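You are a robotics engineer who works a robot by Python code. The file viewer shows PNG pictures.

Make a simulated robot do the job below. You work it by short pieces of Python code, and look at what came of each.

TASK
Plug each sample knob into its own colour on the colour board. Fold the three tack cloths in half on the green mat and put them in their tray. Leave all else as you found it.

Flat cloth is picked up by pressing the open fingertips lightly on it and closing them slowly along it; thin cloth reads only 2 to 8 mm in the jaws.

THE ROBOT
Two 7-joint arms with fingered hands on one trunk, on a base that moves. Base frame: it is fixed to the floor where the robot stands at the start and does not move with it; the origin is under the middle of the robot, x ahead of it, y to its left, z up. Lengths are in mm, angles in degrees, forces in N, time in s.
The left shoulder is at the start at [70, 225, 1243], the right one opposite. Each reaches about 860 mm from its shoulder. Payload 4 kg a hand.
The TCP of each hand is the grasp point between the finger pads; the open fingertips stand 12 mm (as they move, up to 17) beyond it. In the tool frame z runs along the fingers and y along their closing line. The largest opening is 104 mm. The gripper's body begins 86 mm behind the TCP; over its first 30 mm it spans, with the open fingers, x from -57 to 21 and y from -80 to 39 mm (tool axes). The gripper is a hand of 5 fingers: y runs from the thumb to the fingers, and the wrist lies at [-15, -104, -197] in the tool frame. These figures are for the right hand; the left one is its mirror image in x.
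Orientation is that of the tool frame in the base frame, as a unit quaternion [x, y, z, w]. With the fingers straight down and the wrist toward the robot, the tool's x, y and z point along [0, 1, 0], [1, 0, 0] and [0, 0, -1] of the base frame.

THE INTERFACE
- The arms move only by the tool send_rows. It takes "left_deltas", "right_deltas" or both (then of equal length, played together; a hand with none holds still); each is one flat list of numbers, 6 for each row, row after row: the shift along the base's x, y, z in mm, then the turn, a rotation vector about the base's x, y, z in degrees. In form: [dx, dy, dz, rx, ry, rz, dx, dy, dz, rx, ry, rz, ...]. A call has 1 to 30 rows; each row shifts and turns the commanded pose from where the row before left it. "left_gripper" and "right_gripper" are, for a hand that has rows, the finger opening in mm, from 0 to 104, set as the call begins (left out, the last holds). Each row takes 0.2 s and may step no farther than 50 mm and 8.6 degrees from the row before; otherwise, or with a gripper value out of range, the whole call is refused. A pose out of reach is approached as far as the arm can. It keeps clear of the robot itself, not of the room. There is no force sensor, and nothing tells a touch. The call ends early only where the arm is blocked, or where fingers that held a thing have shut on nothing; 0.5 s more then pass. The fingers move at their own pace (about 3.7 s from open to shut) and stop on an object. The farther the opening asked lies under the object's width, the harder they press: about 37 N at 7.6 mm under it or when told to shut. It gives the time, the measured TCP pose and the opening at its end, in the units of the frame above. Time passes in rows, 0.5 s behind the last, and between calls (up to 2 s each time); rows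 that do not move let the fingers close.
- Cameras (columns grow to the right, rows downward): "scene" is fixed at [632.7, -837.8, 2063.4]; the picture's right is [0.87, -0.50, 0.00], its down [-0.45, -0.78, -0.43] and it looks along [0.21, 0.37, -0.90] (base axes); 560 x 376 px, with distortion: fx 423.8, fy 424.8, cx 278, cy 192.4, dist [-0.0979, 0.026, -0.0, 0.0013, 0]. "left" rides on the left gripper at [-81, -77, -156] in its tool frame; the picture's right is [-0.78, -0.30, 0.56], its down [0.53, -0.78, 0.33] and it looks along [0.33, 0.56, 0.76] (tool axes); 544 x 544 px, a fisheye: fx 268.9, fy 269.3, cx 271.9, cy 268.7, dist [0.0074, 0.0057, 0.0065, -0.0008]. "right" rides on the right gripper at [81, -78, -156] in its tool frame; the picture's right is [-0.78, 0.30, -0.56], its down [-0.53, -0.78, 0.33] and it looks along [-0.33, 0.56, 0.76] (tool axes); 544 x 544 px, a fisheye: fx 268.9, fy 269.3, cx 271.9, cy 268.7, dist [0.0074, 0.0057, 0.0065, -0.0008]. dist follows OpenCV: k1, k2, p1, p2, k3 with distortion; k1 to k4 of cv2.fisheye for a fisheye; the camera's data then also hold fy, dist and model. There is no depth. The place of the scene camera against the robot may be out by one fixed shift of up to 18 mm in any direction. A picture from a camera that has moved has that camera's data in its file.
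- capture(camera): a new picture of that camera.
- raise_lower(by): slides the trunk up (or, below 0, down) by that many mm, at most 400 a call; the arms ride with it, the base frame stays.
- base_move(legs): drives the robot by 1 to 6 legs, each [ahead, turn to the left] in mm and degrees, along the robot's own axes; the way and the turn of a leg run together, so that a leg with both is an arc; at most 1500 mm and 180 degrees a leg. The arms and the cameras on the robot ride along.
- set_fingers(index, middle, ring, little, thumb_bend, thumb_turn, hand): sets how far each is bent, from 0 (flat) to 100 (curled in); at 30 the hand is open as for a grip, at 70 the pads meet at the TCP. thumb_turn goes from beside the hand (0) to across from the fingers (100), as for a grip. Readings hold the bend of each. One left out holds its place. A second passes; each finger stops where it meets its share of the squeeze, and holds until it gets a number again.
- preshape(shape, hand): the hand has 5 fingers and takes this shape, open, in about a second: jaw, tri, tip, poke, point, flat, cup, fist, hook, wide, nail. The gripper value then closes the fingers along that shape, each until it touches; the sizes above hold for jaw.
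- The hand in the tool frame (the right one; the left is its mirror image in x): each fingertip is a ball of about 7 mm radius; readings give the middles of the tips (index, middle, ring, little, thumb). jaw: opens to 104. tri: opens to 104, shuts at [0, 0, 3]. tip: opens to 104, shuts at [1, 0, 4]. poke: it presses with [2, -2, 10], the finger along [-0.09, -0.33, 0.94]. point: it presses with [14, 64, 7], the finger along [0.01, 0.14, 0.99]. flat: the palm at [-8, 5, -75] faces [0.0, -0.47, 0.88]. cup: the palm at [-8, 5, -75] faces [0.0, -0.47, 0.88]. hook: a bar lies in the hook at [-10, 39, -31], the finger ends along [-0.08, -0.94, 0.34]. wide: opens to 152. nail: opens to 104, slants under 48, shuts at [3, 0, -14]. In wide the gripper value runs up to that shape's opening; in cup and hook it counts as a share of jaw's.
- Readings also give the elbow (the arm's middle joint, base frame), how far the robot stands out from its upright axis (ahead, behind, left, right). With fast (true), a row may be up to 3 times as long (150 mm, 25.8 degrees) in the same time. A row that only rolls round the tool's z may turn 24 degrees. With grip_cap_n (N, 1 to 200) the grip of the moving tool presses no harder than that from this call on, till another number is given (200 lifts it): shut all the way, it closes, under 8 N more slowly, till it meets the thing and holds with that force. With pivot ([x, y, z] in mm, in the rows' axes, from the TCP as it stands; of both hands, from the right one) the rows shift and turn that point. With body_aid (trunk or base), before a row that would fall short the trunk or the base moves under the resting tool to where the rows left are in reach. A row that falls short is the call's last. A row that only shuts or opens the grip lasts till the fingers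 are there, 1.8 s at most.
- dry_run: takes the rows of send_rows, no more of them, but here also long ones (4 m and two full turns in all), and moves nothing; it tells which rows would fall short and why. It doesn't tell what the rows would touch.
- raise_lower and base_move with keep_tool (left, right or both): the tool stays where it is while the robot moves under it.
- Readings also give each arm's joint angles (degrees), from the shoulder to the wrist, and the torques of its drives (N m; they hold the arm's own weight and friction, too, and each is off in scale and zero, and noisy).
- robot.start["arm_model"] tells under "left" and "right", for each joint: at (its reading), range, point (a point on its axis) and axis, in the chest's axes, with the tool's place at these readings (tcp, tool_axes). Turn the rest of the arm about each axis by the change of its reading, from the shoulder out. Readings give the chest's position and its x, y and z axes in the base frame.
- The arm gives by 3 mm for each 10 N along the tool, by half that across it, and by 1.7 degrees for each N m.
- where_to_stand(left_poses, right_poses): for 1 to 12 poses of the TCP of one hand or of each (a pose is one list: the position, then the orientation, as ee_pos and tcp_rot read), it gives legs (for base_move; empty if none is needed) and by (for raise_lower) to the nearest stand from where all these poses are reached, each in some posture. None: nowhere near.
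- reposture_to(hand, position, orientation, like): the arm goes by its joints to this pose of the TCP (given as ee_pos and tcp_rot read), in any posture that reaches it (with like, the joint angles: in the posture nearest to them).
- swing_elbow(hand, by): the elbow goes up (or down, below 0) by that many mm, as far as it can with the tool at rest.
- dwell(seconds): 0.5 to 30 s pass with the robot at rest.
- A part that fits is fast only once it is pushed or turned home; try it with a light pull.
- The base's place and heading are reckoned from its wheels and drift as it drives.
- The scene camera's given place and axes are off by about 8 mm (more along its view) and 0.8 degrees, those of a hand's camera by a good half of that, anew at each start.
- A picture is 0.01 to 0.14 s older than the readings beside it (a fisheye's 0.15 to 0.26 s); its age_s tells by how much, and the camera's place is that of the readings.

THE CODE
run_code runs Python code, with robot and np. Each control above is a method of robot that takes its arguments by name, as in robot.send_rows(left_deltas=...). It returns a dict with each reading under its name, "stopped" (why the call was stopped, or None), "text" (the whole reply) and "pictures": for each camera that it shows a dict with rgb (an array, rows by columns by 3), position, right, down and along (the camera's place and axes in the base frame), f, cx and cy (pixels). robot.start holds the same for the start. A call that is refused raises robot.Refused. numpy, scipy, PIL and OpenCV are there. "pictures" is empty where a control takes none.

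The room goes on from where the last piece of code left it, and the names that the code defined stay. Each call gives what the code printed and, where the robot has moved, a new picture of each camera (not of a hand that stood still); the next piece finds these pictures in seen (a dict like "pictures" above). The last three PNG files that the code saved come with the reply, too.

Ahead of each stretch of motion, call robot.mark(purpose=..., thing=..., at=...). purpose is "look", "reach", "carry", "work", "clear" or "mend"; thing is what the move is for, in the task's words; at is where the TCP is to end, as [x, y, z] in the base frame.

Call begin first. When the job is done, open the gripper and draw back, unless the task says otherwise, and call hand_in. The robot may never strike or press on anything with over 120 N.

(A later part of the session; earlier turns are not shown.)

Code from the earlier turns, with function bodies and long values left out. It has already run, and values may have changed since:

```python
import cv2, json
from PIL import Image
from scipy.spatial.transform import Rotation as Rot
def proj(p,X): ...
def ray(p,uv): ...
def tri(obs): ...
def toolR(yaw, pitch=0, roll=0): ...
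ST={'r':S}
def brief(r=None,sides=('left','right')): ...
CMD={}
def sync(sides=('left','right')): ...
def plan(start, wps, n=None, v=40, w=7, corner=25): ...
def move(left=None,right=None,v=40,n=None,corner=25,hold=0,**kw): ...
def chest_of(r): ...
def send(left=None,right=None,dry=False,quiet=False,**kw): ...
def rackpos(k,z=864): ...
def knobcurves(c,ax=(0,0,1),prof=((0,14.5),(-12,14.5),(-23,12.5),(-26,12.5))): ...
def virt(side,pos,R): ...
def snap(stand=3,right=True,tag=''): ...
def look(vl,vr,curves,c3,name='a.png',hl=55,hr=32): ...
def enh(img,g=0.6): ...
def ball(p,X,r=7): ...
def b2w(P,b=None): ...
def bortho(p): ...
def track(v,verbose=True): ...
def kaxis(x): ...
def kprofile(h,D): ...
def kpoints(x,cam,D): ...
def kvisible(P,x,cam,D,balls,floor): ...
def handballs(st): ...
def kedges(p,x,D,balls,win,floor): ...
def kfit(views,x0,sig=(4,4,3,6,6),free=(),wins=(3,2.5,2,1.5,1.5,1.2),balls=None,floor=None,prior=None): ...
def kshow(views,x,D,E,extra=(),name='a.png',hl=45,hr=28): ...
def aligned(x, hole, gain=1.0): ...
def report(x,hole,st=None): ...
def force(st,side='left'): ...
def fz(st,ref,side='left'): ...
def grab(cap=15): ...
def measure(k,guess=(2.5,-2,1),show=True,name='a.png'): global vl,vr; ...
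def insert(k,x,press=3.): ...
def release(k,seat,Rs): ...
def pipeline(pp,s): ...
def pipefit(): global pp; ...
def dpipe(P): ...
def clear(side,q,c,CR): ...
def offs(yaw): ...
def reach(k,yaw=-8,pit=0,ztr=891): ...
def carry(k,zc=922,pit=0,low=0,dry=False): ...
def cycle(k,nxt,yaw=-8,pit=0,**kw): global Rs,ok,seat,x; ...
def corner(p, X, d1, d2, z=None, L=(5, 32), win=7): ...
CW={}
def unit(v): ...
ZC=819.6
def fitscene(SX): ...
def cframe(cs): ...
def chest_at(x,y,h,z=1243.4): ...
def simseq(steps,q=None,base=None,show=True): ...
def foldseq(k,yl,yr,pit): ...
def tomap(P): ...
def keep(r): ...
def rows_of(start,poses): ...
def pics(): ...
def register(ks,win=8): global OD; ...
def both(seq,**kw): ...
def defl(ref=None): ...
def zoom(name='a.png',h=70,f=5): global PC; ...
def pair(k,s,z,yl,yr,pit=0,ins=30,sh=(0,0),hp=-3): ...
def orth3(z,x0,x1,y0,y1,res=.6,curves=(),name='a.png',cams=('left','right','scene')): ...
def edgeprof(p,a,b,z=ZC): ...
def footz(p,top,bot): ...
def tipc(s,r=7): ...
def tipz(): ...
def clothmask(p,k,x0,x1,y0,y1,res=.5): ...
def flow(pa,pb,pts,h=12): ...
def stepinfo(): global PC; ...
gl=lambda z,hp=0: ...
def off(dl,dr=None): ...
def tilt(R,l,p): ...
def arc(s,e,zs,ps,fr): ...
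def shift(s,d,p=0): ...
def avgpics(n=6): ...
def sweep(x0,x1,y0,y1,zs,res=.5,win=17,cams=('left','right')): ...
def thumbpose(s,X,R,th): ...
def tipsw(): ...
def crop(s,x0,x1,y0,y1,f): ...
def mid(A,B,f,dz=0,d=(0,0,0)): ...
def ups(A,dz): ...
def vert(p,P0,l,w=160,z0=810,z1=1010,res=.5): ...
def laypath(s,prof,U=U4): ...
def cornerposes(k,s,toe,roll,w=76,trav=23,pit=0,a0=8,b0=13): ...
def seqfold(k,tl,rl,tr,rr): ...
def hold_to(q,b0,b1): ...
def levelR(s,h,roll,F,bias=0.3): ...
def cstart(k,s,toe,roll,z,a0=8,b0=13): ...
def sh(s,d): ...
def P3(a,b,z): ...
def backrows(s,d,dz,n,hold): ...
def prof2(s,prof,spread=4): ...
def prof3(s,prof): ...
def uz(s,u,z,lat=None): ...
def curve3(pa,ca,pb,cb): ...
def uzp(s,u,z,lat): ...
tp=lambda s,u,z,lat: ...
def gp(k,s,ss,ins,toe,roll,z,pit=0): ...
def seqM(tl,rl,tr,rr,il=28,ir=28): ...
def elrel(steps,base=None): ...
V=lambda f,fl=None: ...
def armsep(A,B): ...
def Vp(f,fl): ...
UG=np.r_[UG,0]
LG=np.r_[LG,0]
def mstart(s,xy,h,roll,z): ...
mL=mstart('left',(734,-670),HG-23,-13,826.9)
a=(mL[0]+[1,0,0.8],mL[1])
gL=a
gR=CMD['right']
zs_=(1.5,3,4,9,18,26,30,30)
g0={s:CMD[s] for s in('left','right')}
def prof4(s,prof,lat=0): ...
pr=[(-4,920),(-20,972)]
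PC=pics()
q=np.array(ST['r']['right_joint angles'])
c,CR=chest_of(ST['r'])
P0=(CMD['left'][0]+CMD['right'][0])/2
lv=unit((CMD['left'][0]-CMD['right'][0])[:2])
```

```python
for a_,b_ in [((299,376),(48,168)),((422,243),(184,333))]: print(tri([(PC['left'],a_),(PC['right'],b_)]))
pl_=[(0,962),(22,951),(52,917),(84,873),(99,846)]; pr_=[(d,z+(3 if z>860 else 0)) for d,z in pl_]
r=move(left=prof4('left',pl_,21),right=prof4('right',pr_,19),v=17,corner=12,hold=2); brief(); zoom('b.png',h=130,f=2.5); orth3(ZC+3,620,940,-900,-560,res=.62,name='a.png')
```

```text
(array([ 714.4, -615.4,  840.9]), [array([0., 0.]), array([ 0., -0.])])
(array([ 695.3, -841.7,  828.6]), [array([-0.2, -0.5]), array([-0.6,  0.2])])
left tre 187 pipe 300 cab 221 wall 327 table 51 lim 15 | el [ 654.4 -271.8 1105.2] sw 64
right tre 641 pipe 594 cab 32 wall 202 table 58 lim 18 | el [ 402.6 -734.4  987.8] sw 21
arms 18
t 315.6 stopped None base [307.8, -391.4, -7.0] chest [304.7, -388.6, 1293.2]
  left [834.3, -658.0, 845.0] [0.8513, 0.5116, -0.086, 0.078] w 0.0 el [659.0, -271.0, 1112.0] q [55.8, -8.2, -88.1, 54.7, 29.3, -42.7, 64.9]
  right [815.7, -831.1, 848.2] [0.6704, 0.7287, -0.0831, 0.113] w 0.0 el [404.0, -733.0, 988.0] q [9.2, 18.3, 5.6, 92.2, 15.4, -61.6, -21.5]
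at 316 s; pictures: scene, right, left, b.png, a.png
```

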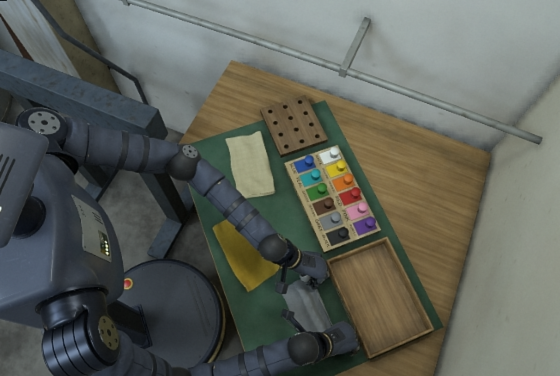

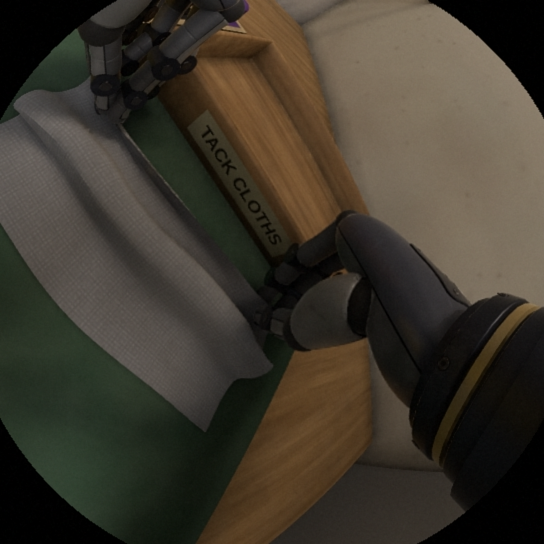

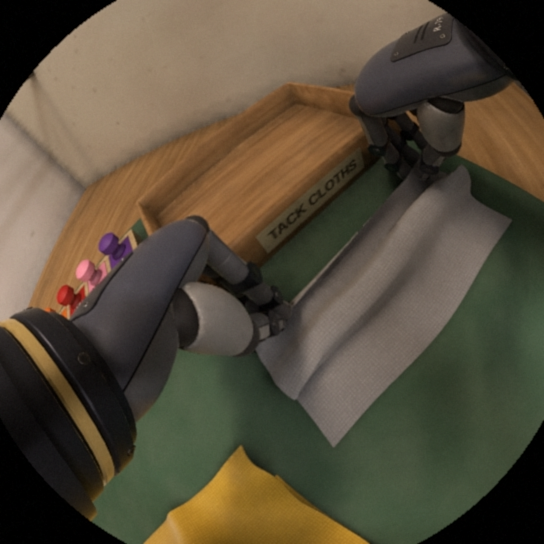

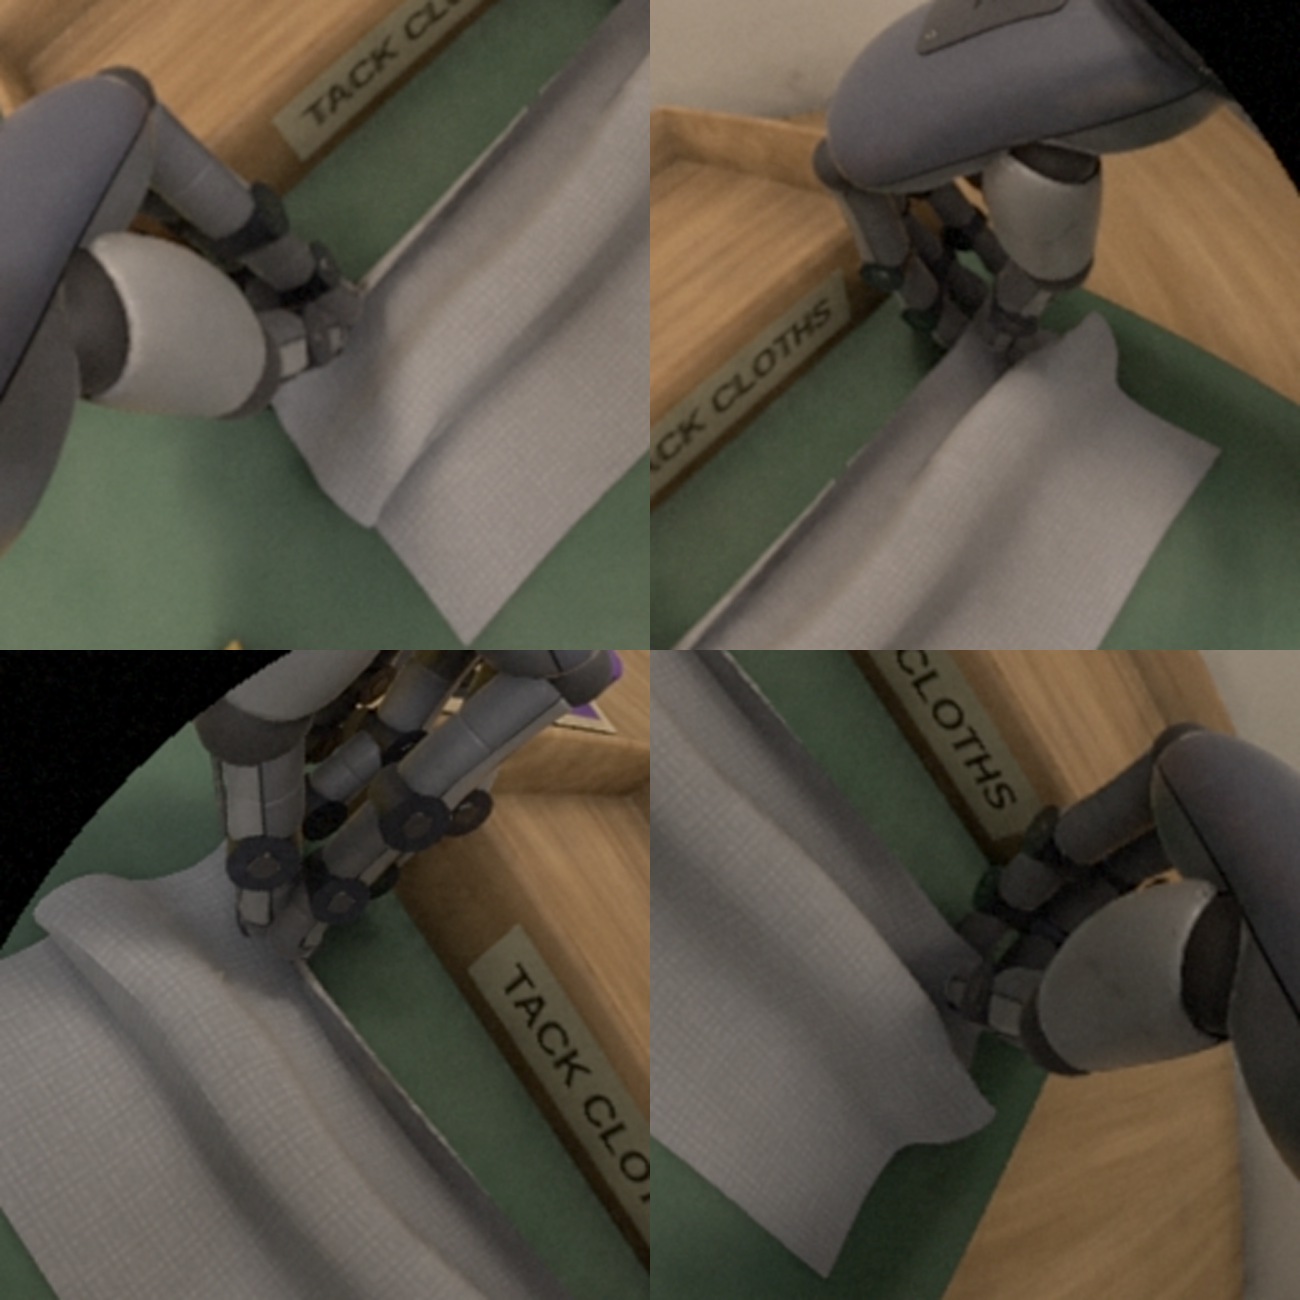

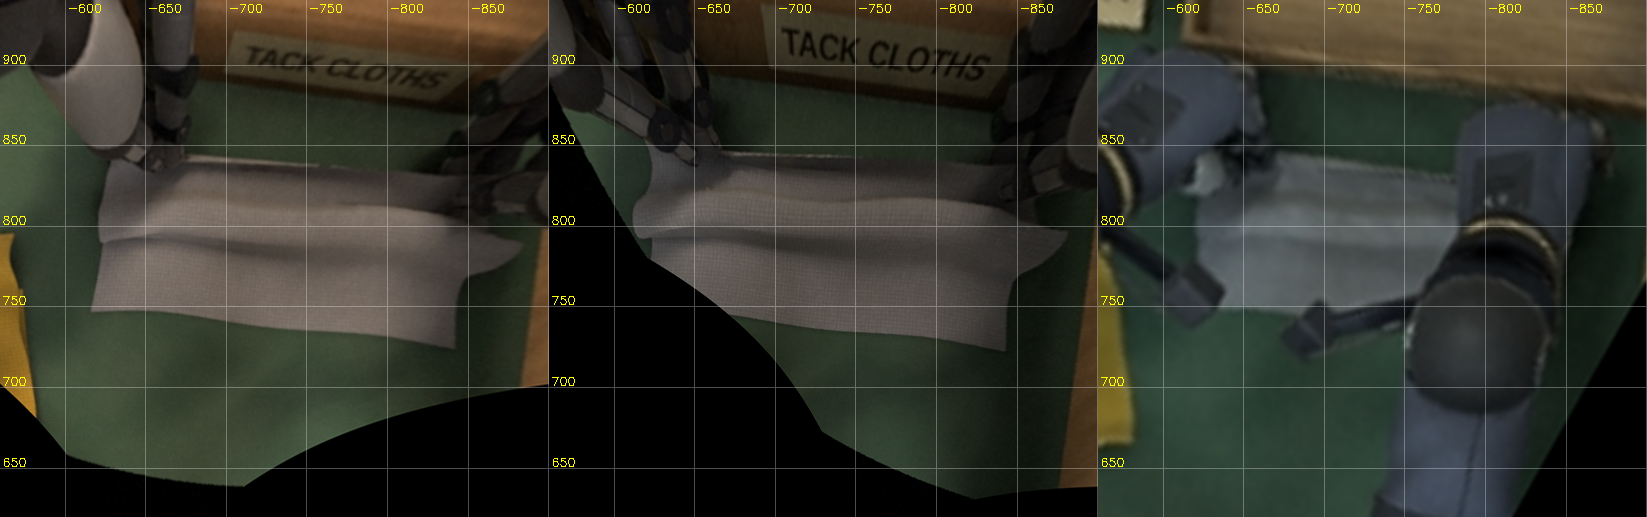

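```python
r=move(left=[sh('left',UG*10+[0,0,16])],right=[sh('right',UG*8+[0,0,16])],n=4,hold=2,quiet=True); brief(); tipsw(); zoom('b.png',h=130,f=2.5); orth3(ZC+3,620,940,-900,-560,res=.62,name='a.png')
```

```text
t 317.0 stopped None base [307.8, -391.4, -7.0] chest [304.8, -388.8, 1293.2]
  left [844.4, -659.1, 861.1] [0.8513, 0.5116, -0.086, 0.078] w 0.0 el [664.0, -272.0, 1120.0] q [57.4, -8.2, -87.0, 54.8, 31.5, -43.6, 62.9]
  right [824.3, -832.0, 864.1] [0.6704, 0.7287, -0.0831, 0.113] w 0.0 el [414.0, -736.0, 991.0] q [11.2, 18.7, 5.3, 92.7, 15.4, -64.0, -21.1]
left [[843.3, -666.2, 858.2], [857.8, -655.2, 855.0], [855.4, -634.2, 855.1], [867.1, -620.8, 862.5], [842.3, -655.4, 857.9]]
right [[833.4, -826.2, 858.5], [832.3, -842.6, 863.3], [828.6, -858.6, 870.6], [830.6, -869.0, 886.8], [819.8, -832.7, 861.0]]
at 317 s; pictures: scene, right, left, b.png, a.png
```

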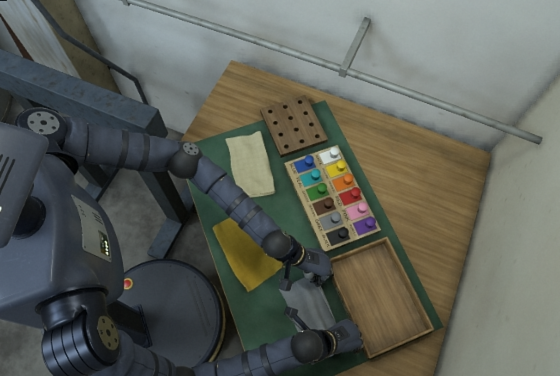

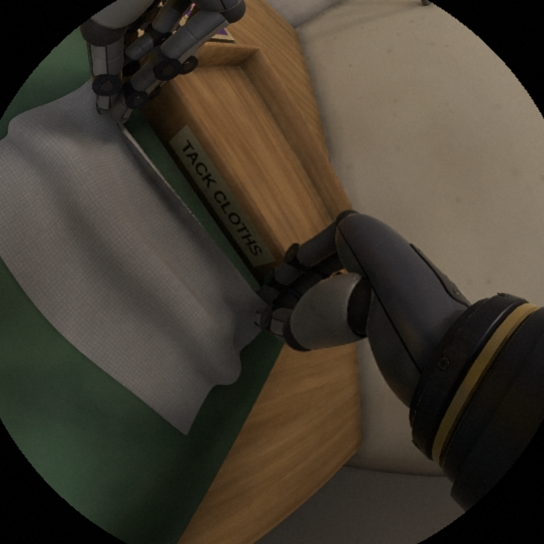

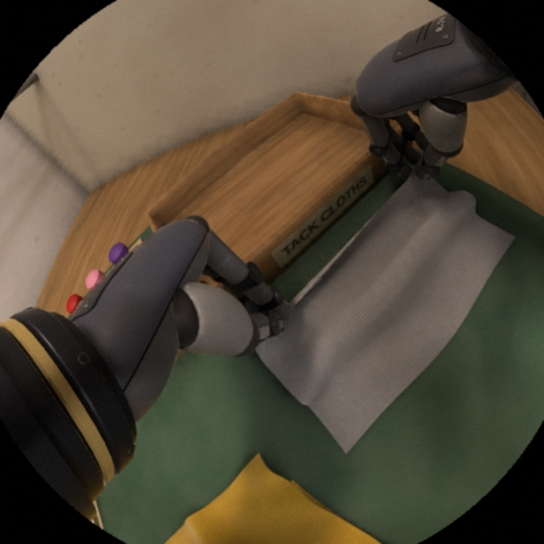

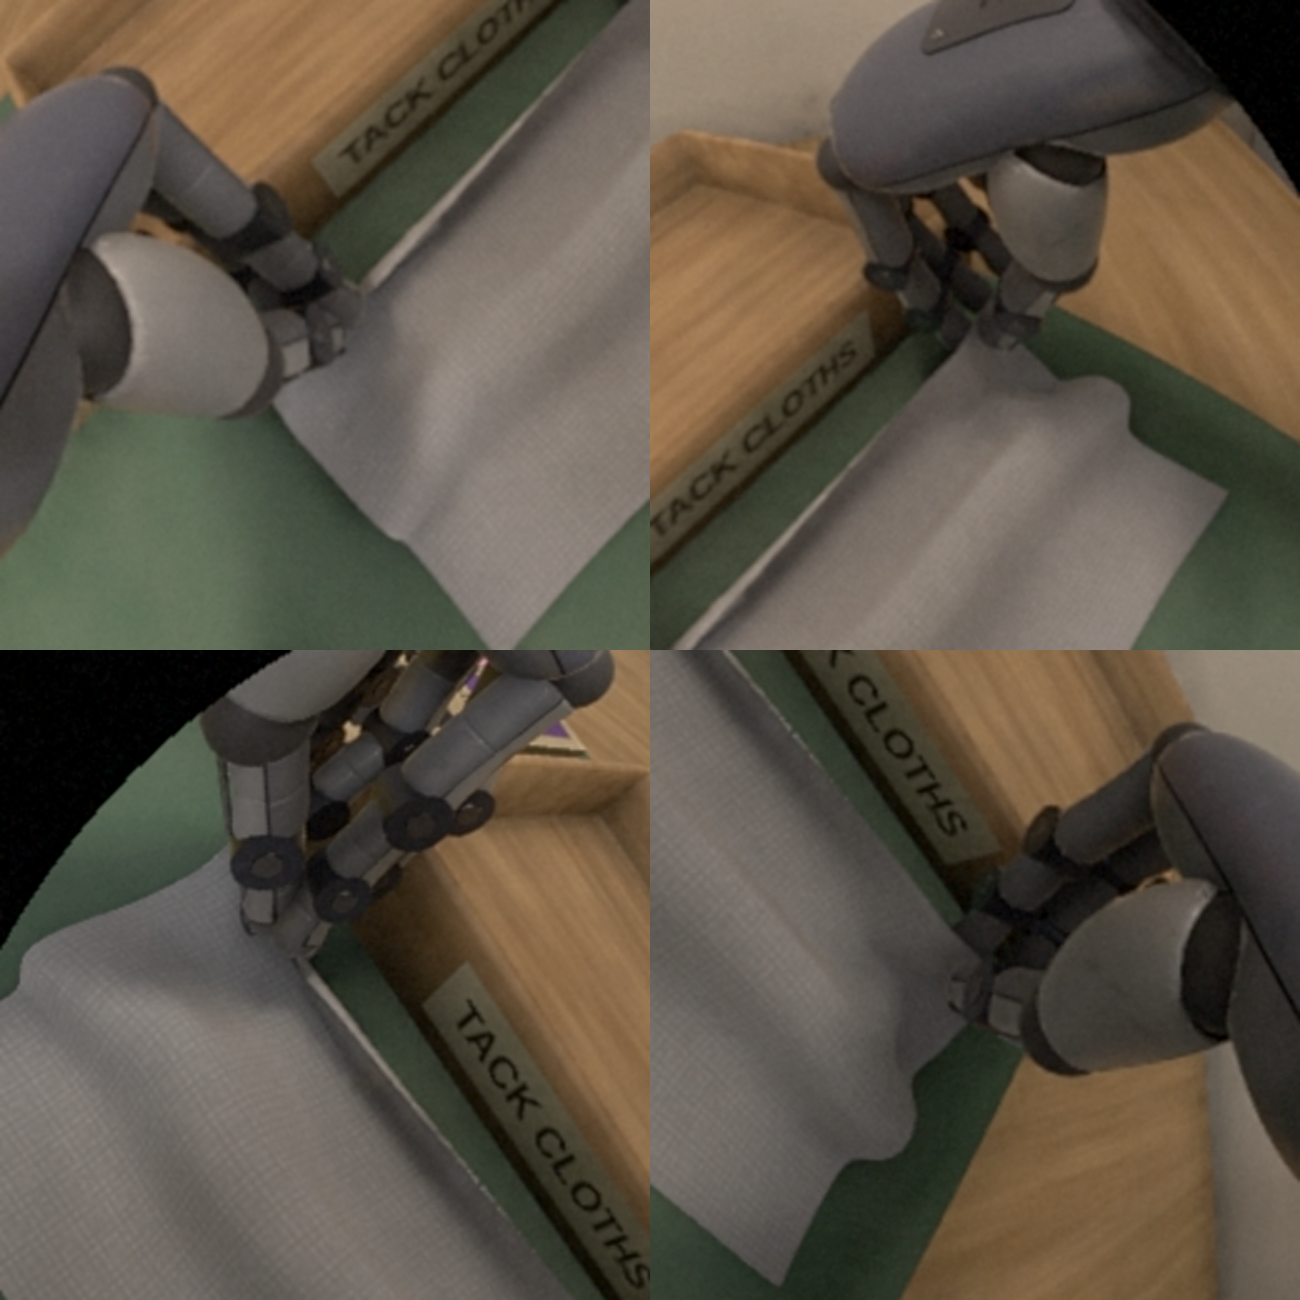

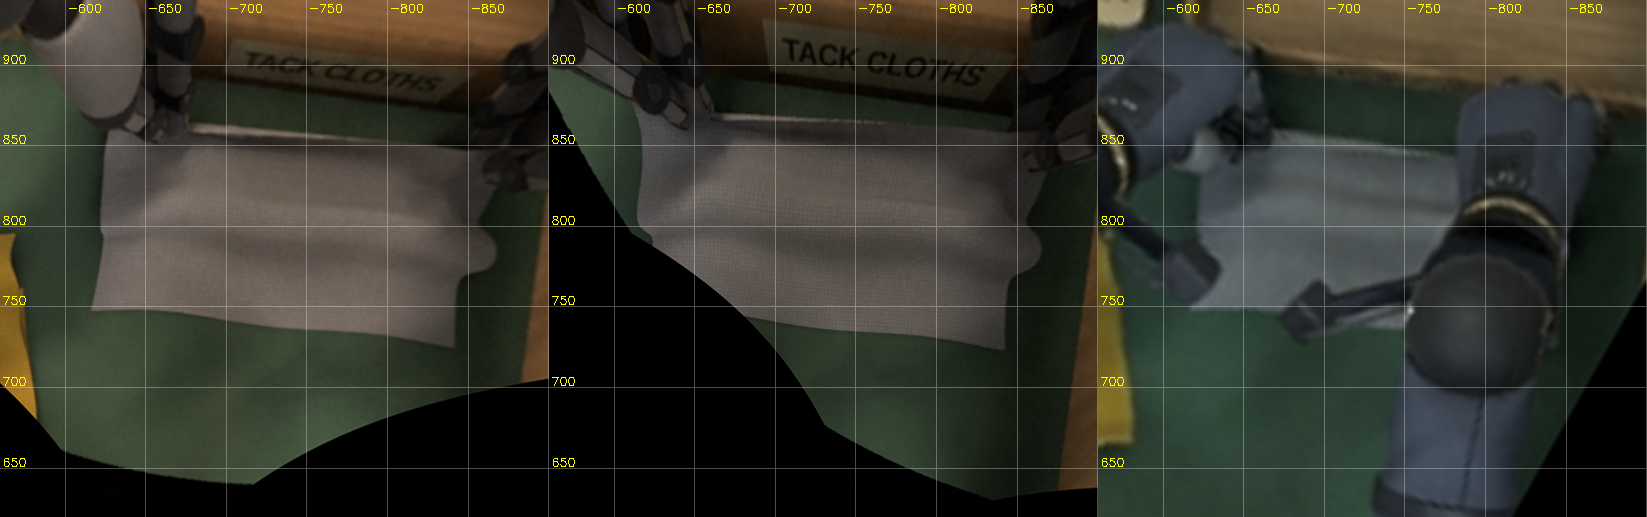

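```python
g0={s:CMD[s] for s in('left','right')}
def rollR(R,d): return Rot.from_rotvec(UG*np.radians(d)).as_matrix()@R
def prof5(s,prof,dz=0): P,R=g0[s]; return [(np.r_[(P+UG*d+LG*lat)[:2],z+dz],rollR(R,ro)) for d,z,lat,ro in prof]
for ro,back,lat in((-12,-165,8),(-16,-170,10),(-8,-160,10)):
    pa=[(-10,930,0,0),(-50,985,lat/2,ro/3),(back,992,lat,ro)]
    Lp=plan(CMD['left'],prof5('left',pa),v=26,corner=25); Rp=plan(CMD['right'],prof5('right',pa,2),len(Lp),corner=25); print(ro,back,Rp[-1][0].round()); send(Lp,Rp,dry=True)
```

```text
-12 -165 [ 659. -809.  994.]
left tre 146 pipe 273 cab 249 wall 321 table 78 lim 16 | el [ 670.3 -193.9 1102.7] sw 60
right tre 616 pipe 570 cab 39 wall 198 table 85 lim 5 | el [ 298.7 -754.4  994.9] sw 29
arms 20
[] every row is in reach
-16 -170 [ 654. -806.  994.]
left tre 126 pipe 271 cab 260 wall 321 table 78 lim 16 | el [ 661.5 -180.3 1089.9] sw 58
right tre 605 pipe 570 cab 41 wall 198 table 85 lim 4 | el [ 292.3 -754.9  996.2] sw 30
arms 20
[] every row is in reach
-8 -160 [ 664. -807.  994.]
left tre 163 pipe 274 cab 240 wall 321 table 78 lim 16 | el [ 677.6 -203.9 1114.8] sw 62
right tre 623 pipe 570 cab 38 wall 198 table 84 lim 6 | el [ 306.3 -752.7  993. ] sw 27
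arms 20
[] every row is in reach
at 317 s; pictures: scene
```

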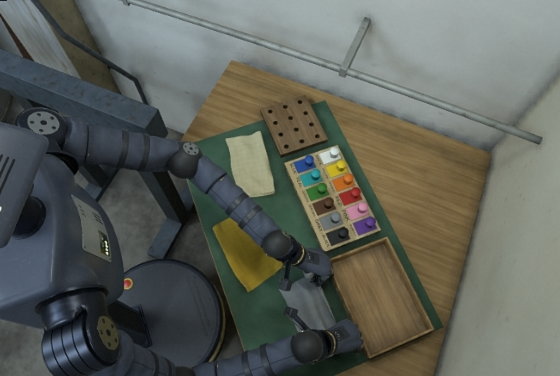

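```python
pa=[(-12,930,0,0),(-50,988,2,-2),(-162,993,5,-8)]
robot.mark(purpose='mend',thing='grey tack cloth (lay it again without the tucked edge)',at=[float(v) for v in prof5('left',[(-5,845,5,0)])[0][0]])
Lp=plan(CMD['left'],prof5('left',pa),v=22,corner=25); Rp=plan(CMD['right'],prof5('right',pa,2),len(Lp),corner=25)
r=send(Lp+[Lp[-1]]*2,Rp+[Rp[-1]]*2); brief()
q=np.array(ST['r']['right_joint angles']); c,CR=chest_of(ST['r']); print(clear('right',q,c,CR)['cab'])
```

```text
left tre 167 pipe 277 cab 235 wall 321 table 76 lim 16 | el [ 677.4 -209.2 1115.6] sw 62
right tre 628 pipe 571 cab 35 wall 198 table 83 lim 6 | el [ 303.8 -754.4  994.1] sw 28
arms 20
t 320.6 stopped None base [307.8, -391.4, -7.0] chest [305.0, -388.7, 1292.9]
  left [683.8, -639.3, 991.7] [0.8424, 0.5057, -0.1271, 0.136] w 0.0 el [685.0, -209.0, 1127.0] q [59.8, 3.3, -88.0, 105.7, 20.8, -72.5, 89.3]
  right [663.1, -811.8, 997.2] [0.6603, 0.7226, -0.1371, 0.1519] w 0.0 el [307.0, -754.0, 993.0] q [-8.2, 23.7, 16.8, 137.6, 17.3, -90.5, -17.4]
55.956936616048395
at 321 s; pictures: scene, right, left
```

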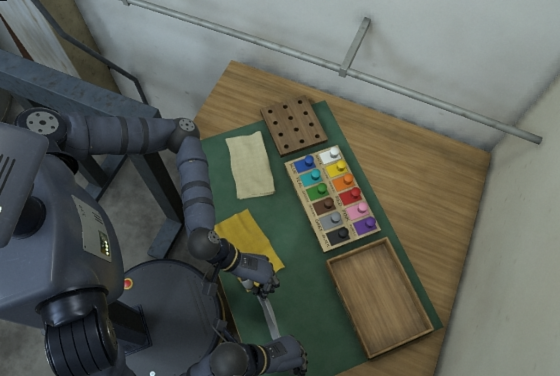

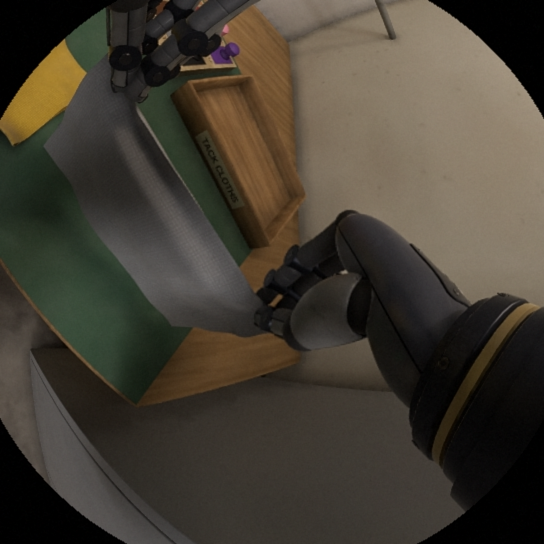

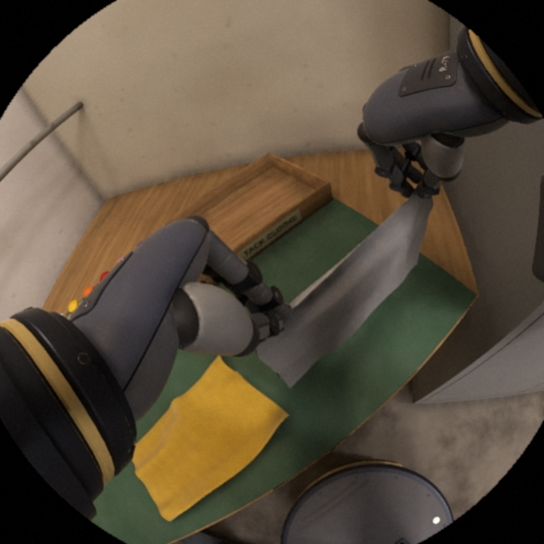

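```python
PC=avgpics(4)
P0=(CMD['left'][0]+CMD['right'][0])/2; lv=unit((CMD['left'][0]-CMD['right'][0])[:2])
Image.fromarray(np.hstack([vert(PC[s],P0,lv,z0=790,z1=1020) for s in('left','right')])).save('b.png')
uv=proj(PC['scene'],P0-[0,0,60])[0].astype(int)
Image.fromarray(np.hstack([cv2.resize(enh(PC['scene']['rgb'][uv[1]-55:uv[1]+45,uv[0]-45:uv[0]+45],.8),None,fx=8,fy=8,interpolation=cv2.INTER_CUBIC),cv2.resize(enh(PC['left']['rgb'][150:417,230:470],.7),(720,800),interpolation=cv2.INTER_CUBIC)])).save('a.png')
```

```text
at 321 s; pictures: b.png, a.png
```

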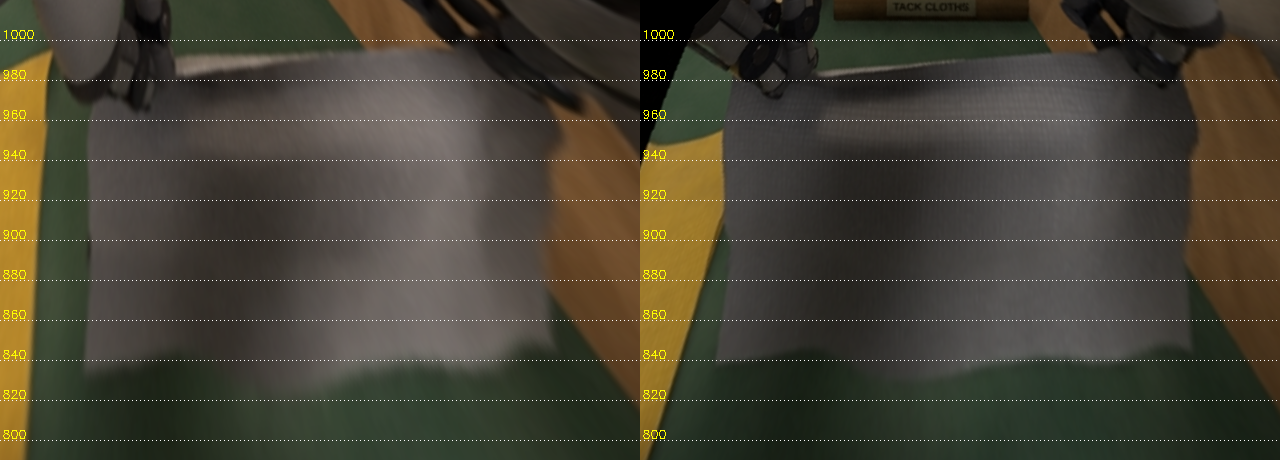

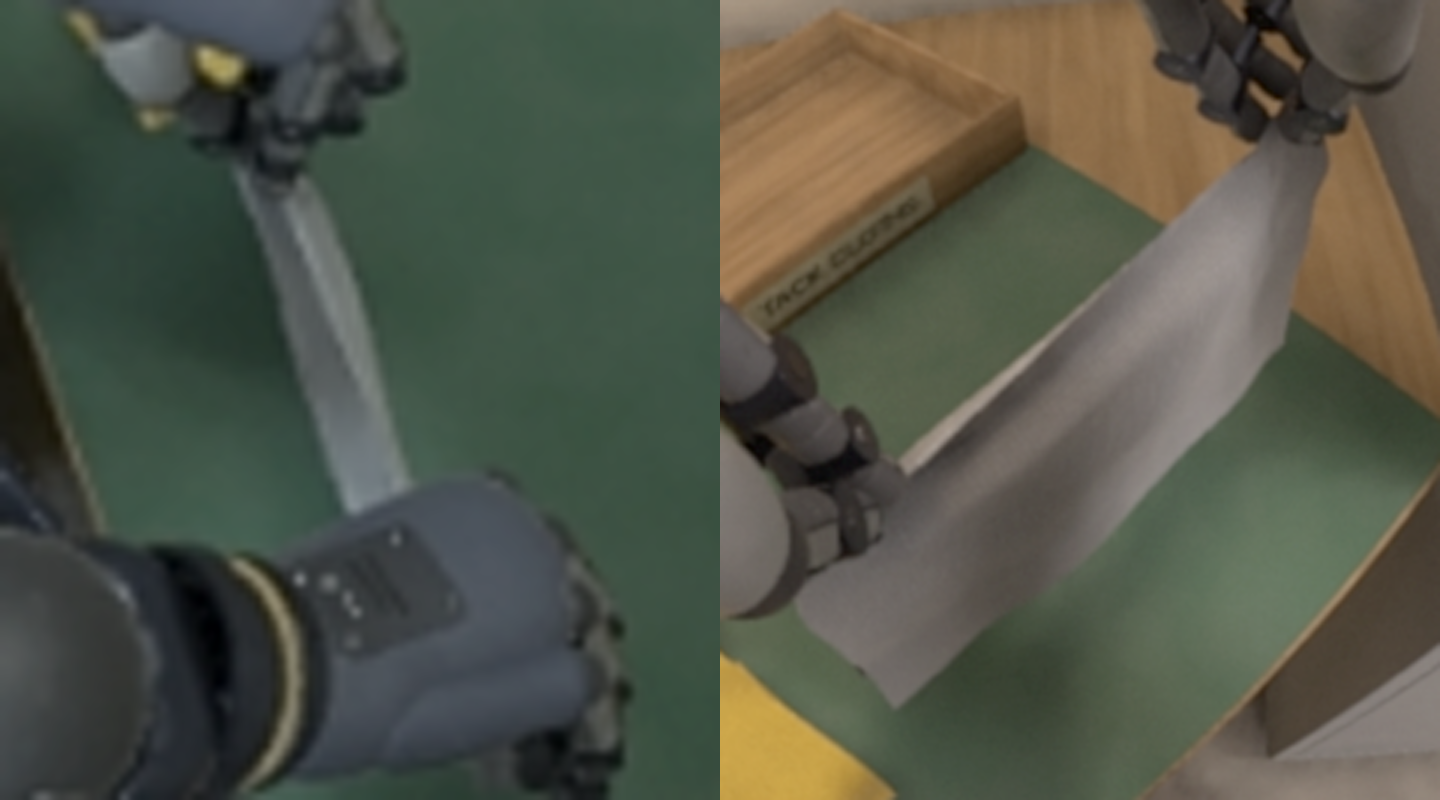

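```python
X,e=tri([(PC['left'],(289.6,385.7)),(PC['right'],(44.5,146))]); print('near-left',X.round(1),e)
X2,e=tri([(PC['left'],(417.6,264.5)),(PC['right'],(171,324))]); print('near-right',X2.round(1),e)
d=ray(PC['left'],(277,373.7))[0]; o=PC['left']['position']
for dx in(0,4,8,12): print(dx,(o+d*(X[0]+dx-o[0])/d[0]).round(1))
tipsw()
Image.fromarray(np.hstack([cv2.resize(enh(PC['left']['rgb'][330:400,245:315],.6),None,fx=10,fy=10,interpolation=cv2.INTER_CUBIC),cv2.resize(enh(PC['right']['rgb'][50:170,25:145],.6),(700,700),interpolation=cv2.INTER_CUBIC),cv2.resize(enh(PC['right']['rgb'][260:370,160:270],.6),(700,700),interpolation=cv2.INTER_CUBIC)])).save('a.png')
```

```text
near-left [ 681.3 -610.3  854. ] [array([0.2, 0.5]), array([ 0.7, -0.2])]
near-right [ 653.  -826.3  866.7] [array([-0. , -0.1]), array([-0.2,  0. ])]
0 [ 681.3 -611.4  913.1]
4 [ 685.3 -611.2  902.4]
8 [ 689.3 -611.1  891.6]
12 [ 693.3 -610.9  880.9]
left [[682.7, -646.7, 989.8], [697.1, -636.3, 984.9], [694.7, -615.5, 982.1], [706.4, -601.2, 987.3], [681.7, -636.1, 988.1]]
right [[671.6, -807.6, 990.8], [670.3, -823.6, 998.3], [666.1, -836.1, 1007.5], [668.8, -846.7, 1026.2], [658.0, -812.9, 994.4]]
at 321 s; pictures: none, as the robot has not moved
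```

```python
pb=[(-150,972,5,-8),(-120,958,5,-7),(-95,943,4,-5),(-45,890,3,-2),(-8,852,2,0),(-3,846,2,0)]
Lp=plan(CMD['left'],prof5('left',pb),v=17,corner=12); Rp=plan(CMD['right'],prof5('right',pb,1),len(Lp),corner=12)
r=send(Lp+[Lp[-1]]*2,Rp+[Rp[-1]]*2); brief(); zoom('b.png',h=130,f=2.5); orth3(ZC+3,620,940,-900,-560,res=.62,name='a.png')
```

```text
left tre 170 pipe 275 cab 236 wall 324 table 51 lim 15 | el [ 666.8 -274.1 1123.8] sw 73
right tre 625 pipe 590 cab 48 wall 201 table 59 lim 7 | el [ 408.3 -731.5  987.6] sw 20
arms 19
t 324.9 stopped None base [307.8, -391.4, -7.0] chest [304.6, -388.7, 1293.0]
  left [841.4, -657.1, 845.3] [0.8515, 0.5107, -0.0861, 0.082] w 0.0 el [665.0, -272.0, 1121.0] q [57.9, -8.2, -91.5, 53.5, 31.7, -40.4, 66.6]
  right [820.6, -829.5, 849.3] [0.6715, 0.7278, -0.0821, 0.112] w 0.0 el [408.0, -734.0, 989.0] q [10.0, 18.4, 4.9, 91.6, 15.2, -61.6, -20.8]
at 325 s; pictures: scene, right, left, b.png, a.png
```

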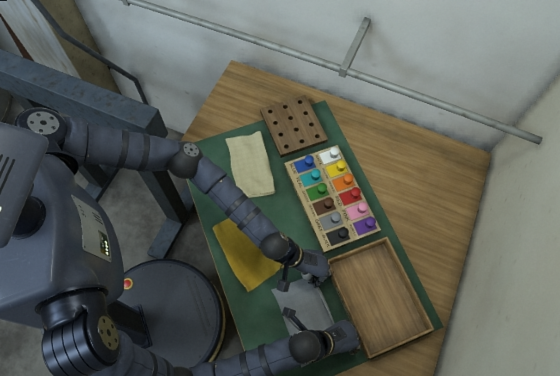

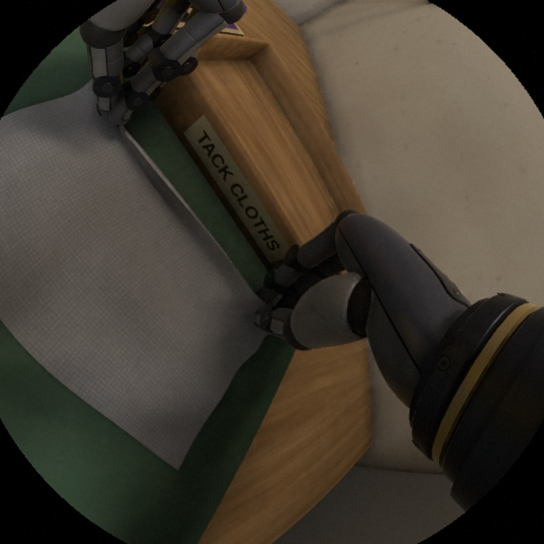

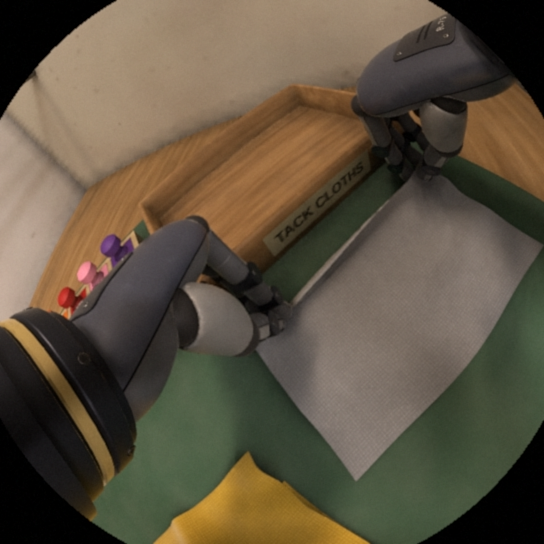

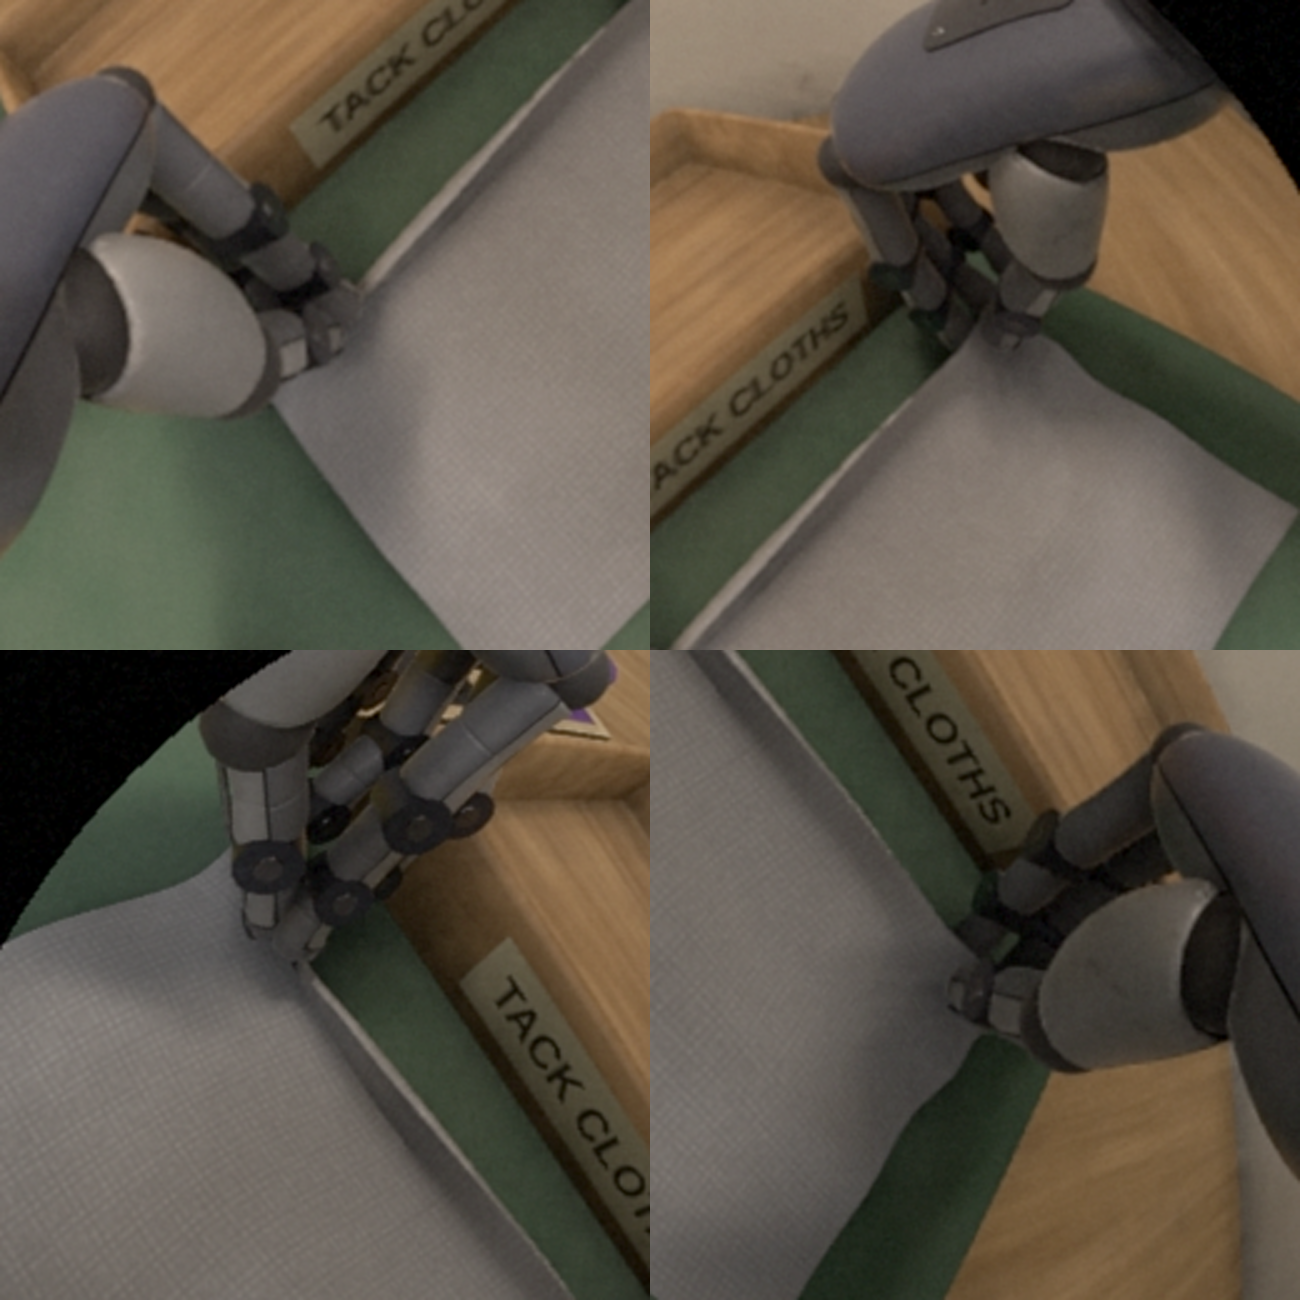

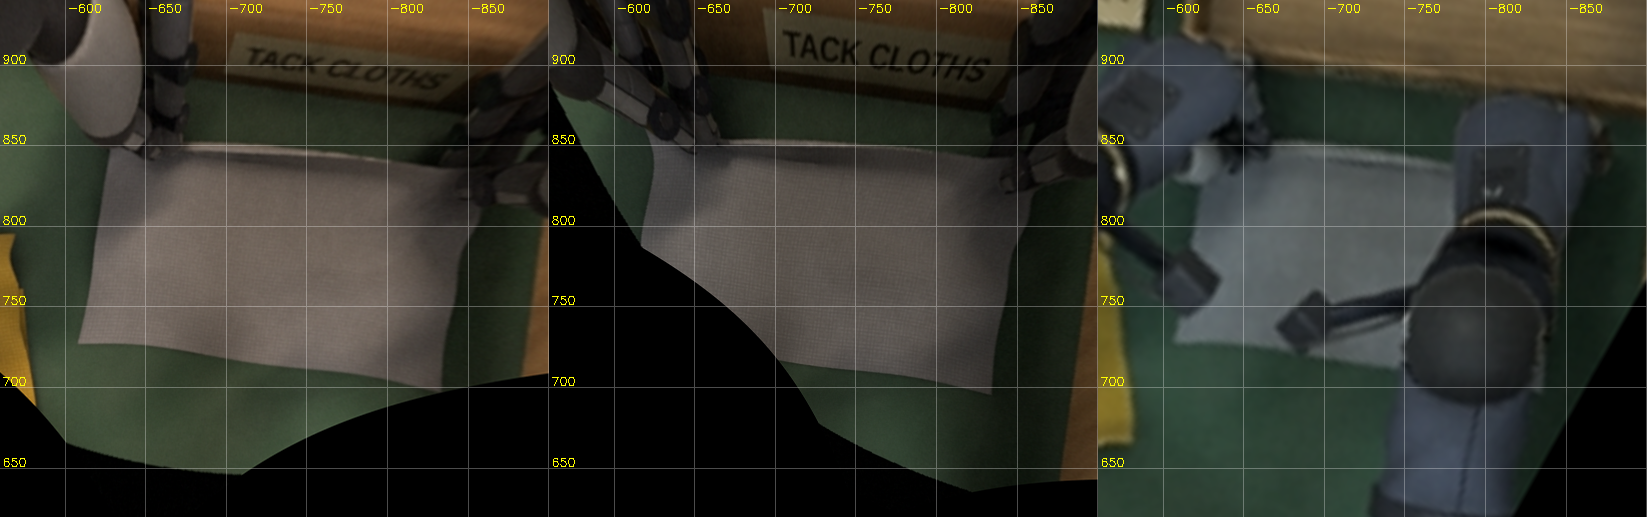

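```python
a=sh('left',-UG*3+[0,0,-5]); b=sh('right',-UG*4+[0,0,-7])
a1=(a[0]-UG*9+[0,0,2],a[1]); b1=(b[0]-UG*10+[0,0,2],b[1])
YL=(np.array([672,-386,880.]),toolR(1-27,0)); YR=(np.array([674,-555,880.]),toolR(1+27,0))
a2=mid(ups(a1,35),YL,.25,8); b2=mid(ups(b1,35),YR,.25,8)
Lp=plan(CMD['left'],[a],2)+plan(a,[a1],3)+plan(a1,[(a1[0]-UG*12+[0,0,28],a1[1]),a2],5,corner=15); Rp=plan(CMD['right'],[b],2)+plan(b,[b1],3)+plan(b1,[(b1[0]-UG*12+[0,0,28],b1[1]),b2],5,corner=15)
robot.mark(purpose='clear',thing='grey tack cloth',at=[float(v) for v in a2[0]])
r=send(Lp[:2],Rp[:2],quiet=True); r=send(Lp[2:]+[Lp[-1]],Rp[2:]+[Rp[-1]],lg=54,rg=54); brief(); PC=avgpics(3); orth3(ZC+3,620,940,-900,-560,res=.62,name='a.png')
```

```text
left tre 160 pipe 264 cab 279 wall 327 table 47 lim 15 | el [ 684.5 -189.3 1124.8] sw 73
right tre 603 pipe 569 cab 48 wall 205 table 52 lim 35 | el [ 371.  -724.7  980.4] sw 20
arms 20
t 328.0 stopped None base [307.8, -391.4, -7.0] chest [304.9, -388.9, 1293.2]
  left [790.6, -588.5, 884.7] [0.8509, 0.5184, -0.063, 0.0569] w 53.6 el [687.0, -191.0, 1129.0] q [60.3, 6.4, -93.2, 84.8, 26.2, -58.1, 76.8]
  right [774.0, -759.6, 887.2] [0.6344, 0.7657, -0.061, 0.086] w 53.3 el [372.0, -722.0, 979.0] q [2.9, 17.0, 4.2, 109.5, 18.4, -73.2, -19.6]
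at 328 s; pictures: scene, right, left, a.png
```

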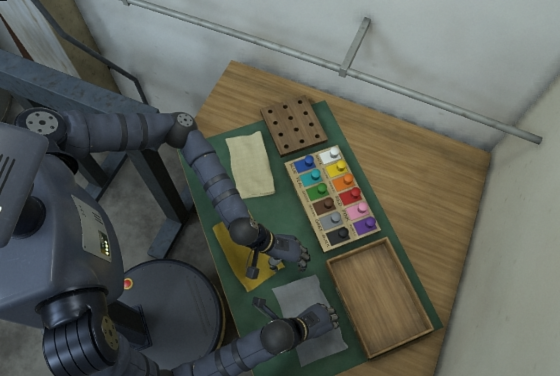

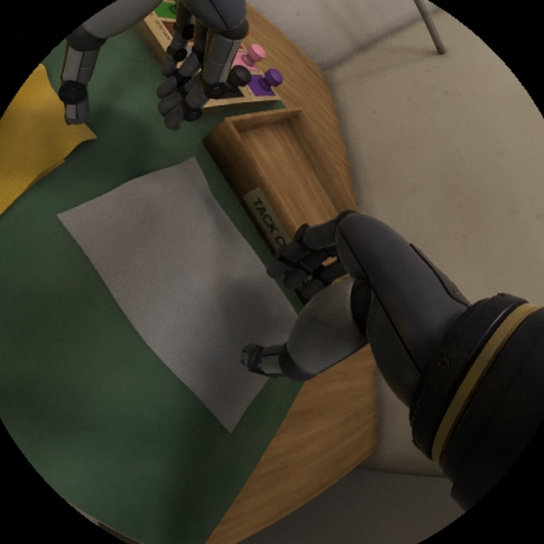

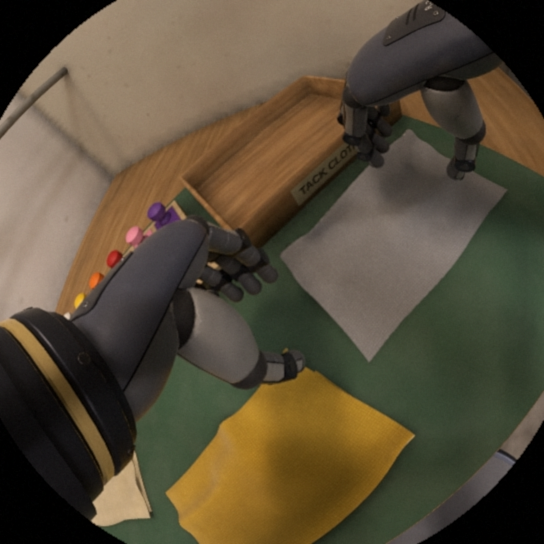

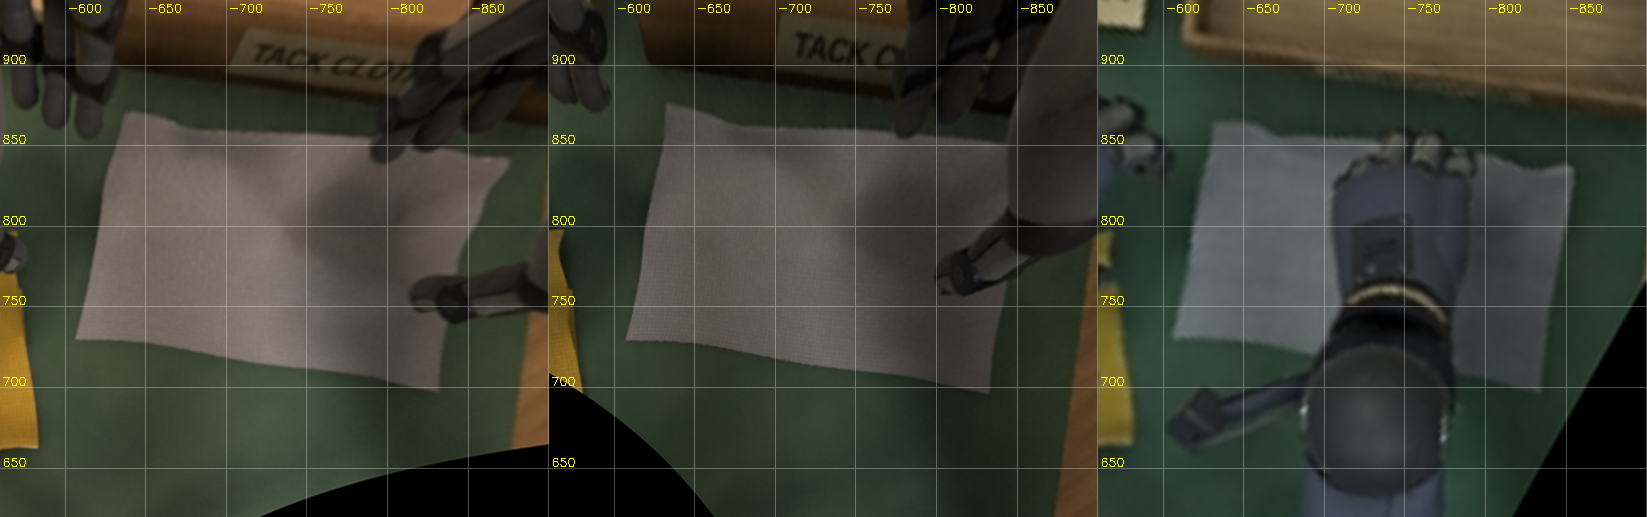

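```python
def fpose(s,fx,fy,h,zf,zt):
    # pose with index/middle tip midpoint at (fx,fy), lowest finger centre at zf, thumb centre at zt
    F=np.array(ST['r'][s+'_fingertips']); best=None
    for p in np.arange(-25,25,.1):
        R=toolR(h[0],p,h[1]); z=(F@R.T)[:,2]; e=abs((z[4]-z[:4].min())-(zt-zf))
        if best is None or e<best[0]: best=(e,p,R)
    R=best[2]; W=F@R.T; m=(W[0]+W[1])/2; P=np.array([fx-m[0],fy-m[1],zf-W[:4,2].min()]); print(s,'pitch',round(best[1],1),'tcp',P.round(1),'thumb',(P+W[4]).round(1)); return (P,R)
yL=fpose('left',704,-398,(1-27,0),830.3,828.5); yR=fpose('right',707,-542,(1+27,0),830.3,828.5)
hL=ups(yL,16); hR=ups(yR,16)
robot.mark(purpose='reach',thing='yellow tack cloth (at its crease)',at=[float(v) for v in yL[0]])
r=move(left=[mid(CMD['left'],hL,.75,22),hL],right=[mid(CMD['right'],hR,.75,22),hR],v=30,hold=1); brief(); tipsw(); PC=pics(); orth3(ZC+4,590,860,-640,-300,res=.62,name='a.png')
```

```text
left pitch 2.7 tcp [ 672.4 -385.5  832.4] thumb [ 640.9 -370.1  828.5]
right pitch 2.5 tcp [ 675.4 -555.8  832.9] thumb [ 645.3 -572.4  828.5]
left tre 70 pipe 204 cab 301 wall 387 table 59 lim 21 | el [ 636.2  -26.2 1113.8] sw 78
right tre 465 pipe 537 cab 76 wall 297 table 59 lim 20 | el [ 282.2 -656.5  971. ] sw 8
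arms 21
t 330.6 stopped None base [307.8, -391.4, -7.0] chest [304.7, -388.3, 1292.5]
  left [671.5, -385.1, 846.9] [0.848, 0.5294, 0.011, 0.022] w 53.6 el [636.0, -25.0, 1114.0] q [51.5, 35.3, -105.8, 122.8, 1.2, -73.5, 88.2]
  right [676.7, -555.1, 850.8] [0.5173, 0.8555, 0.018, 0.013] w 53.3 el [287.0, -682.0, 974.0] q [-12.9, 12.8, -13.7, 122.6, 19.7, -68.3, -16.0]
left [[699.1, -405.6, 844.9], [707.0, -389.7, 844.8], [715.0, -374.3, 847.9], [722.7, -363.4, 860.5], [640.0, -369.7, 842.9]]
right [[704.8, -534.1, 848.9], [711.9, -548.9, 848.2], [720.1, -564.3, 852.6], [728.1, -574.9, 864.8], [646.4, -571.6, 846.4]]
at 331 s; pictures: scene, right, left, a.png
```

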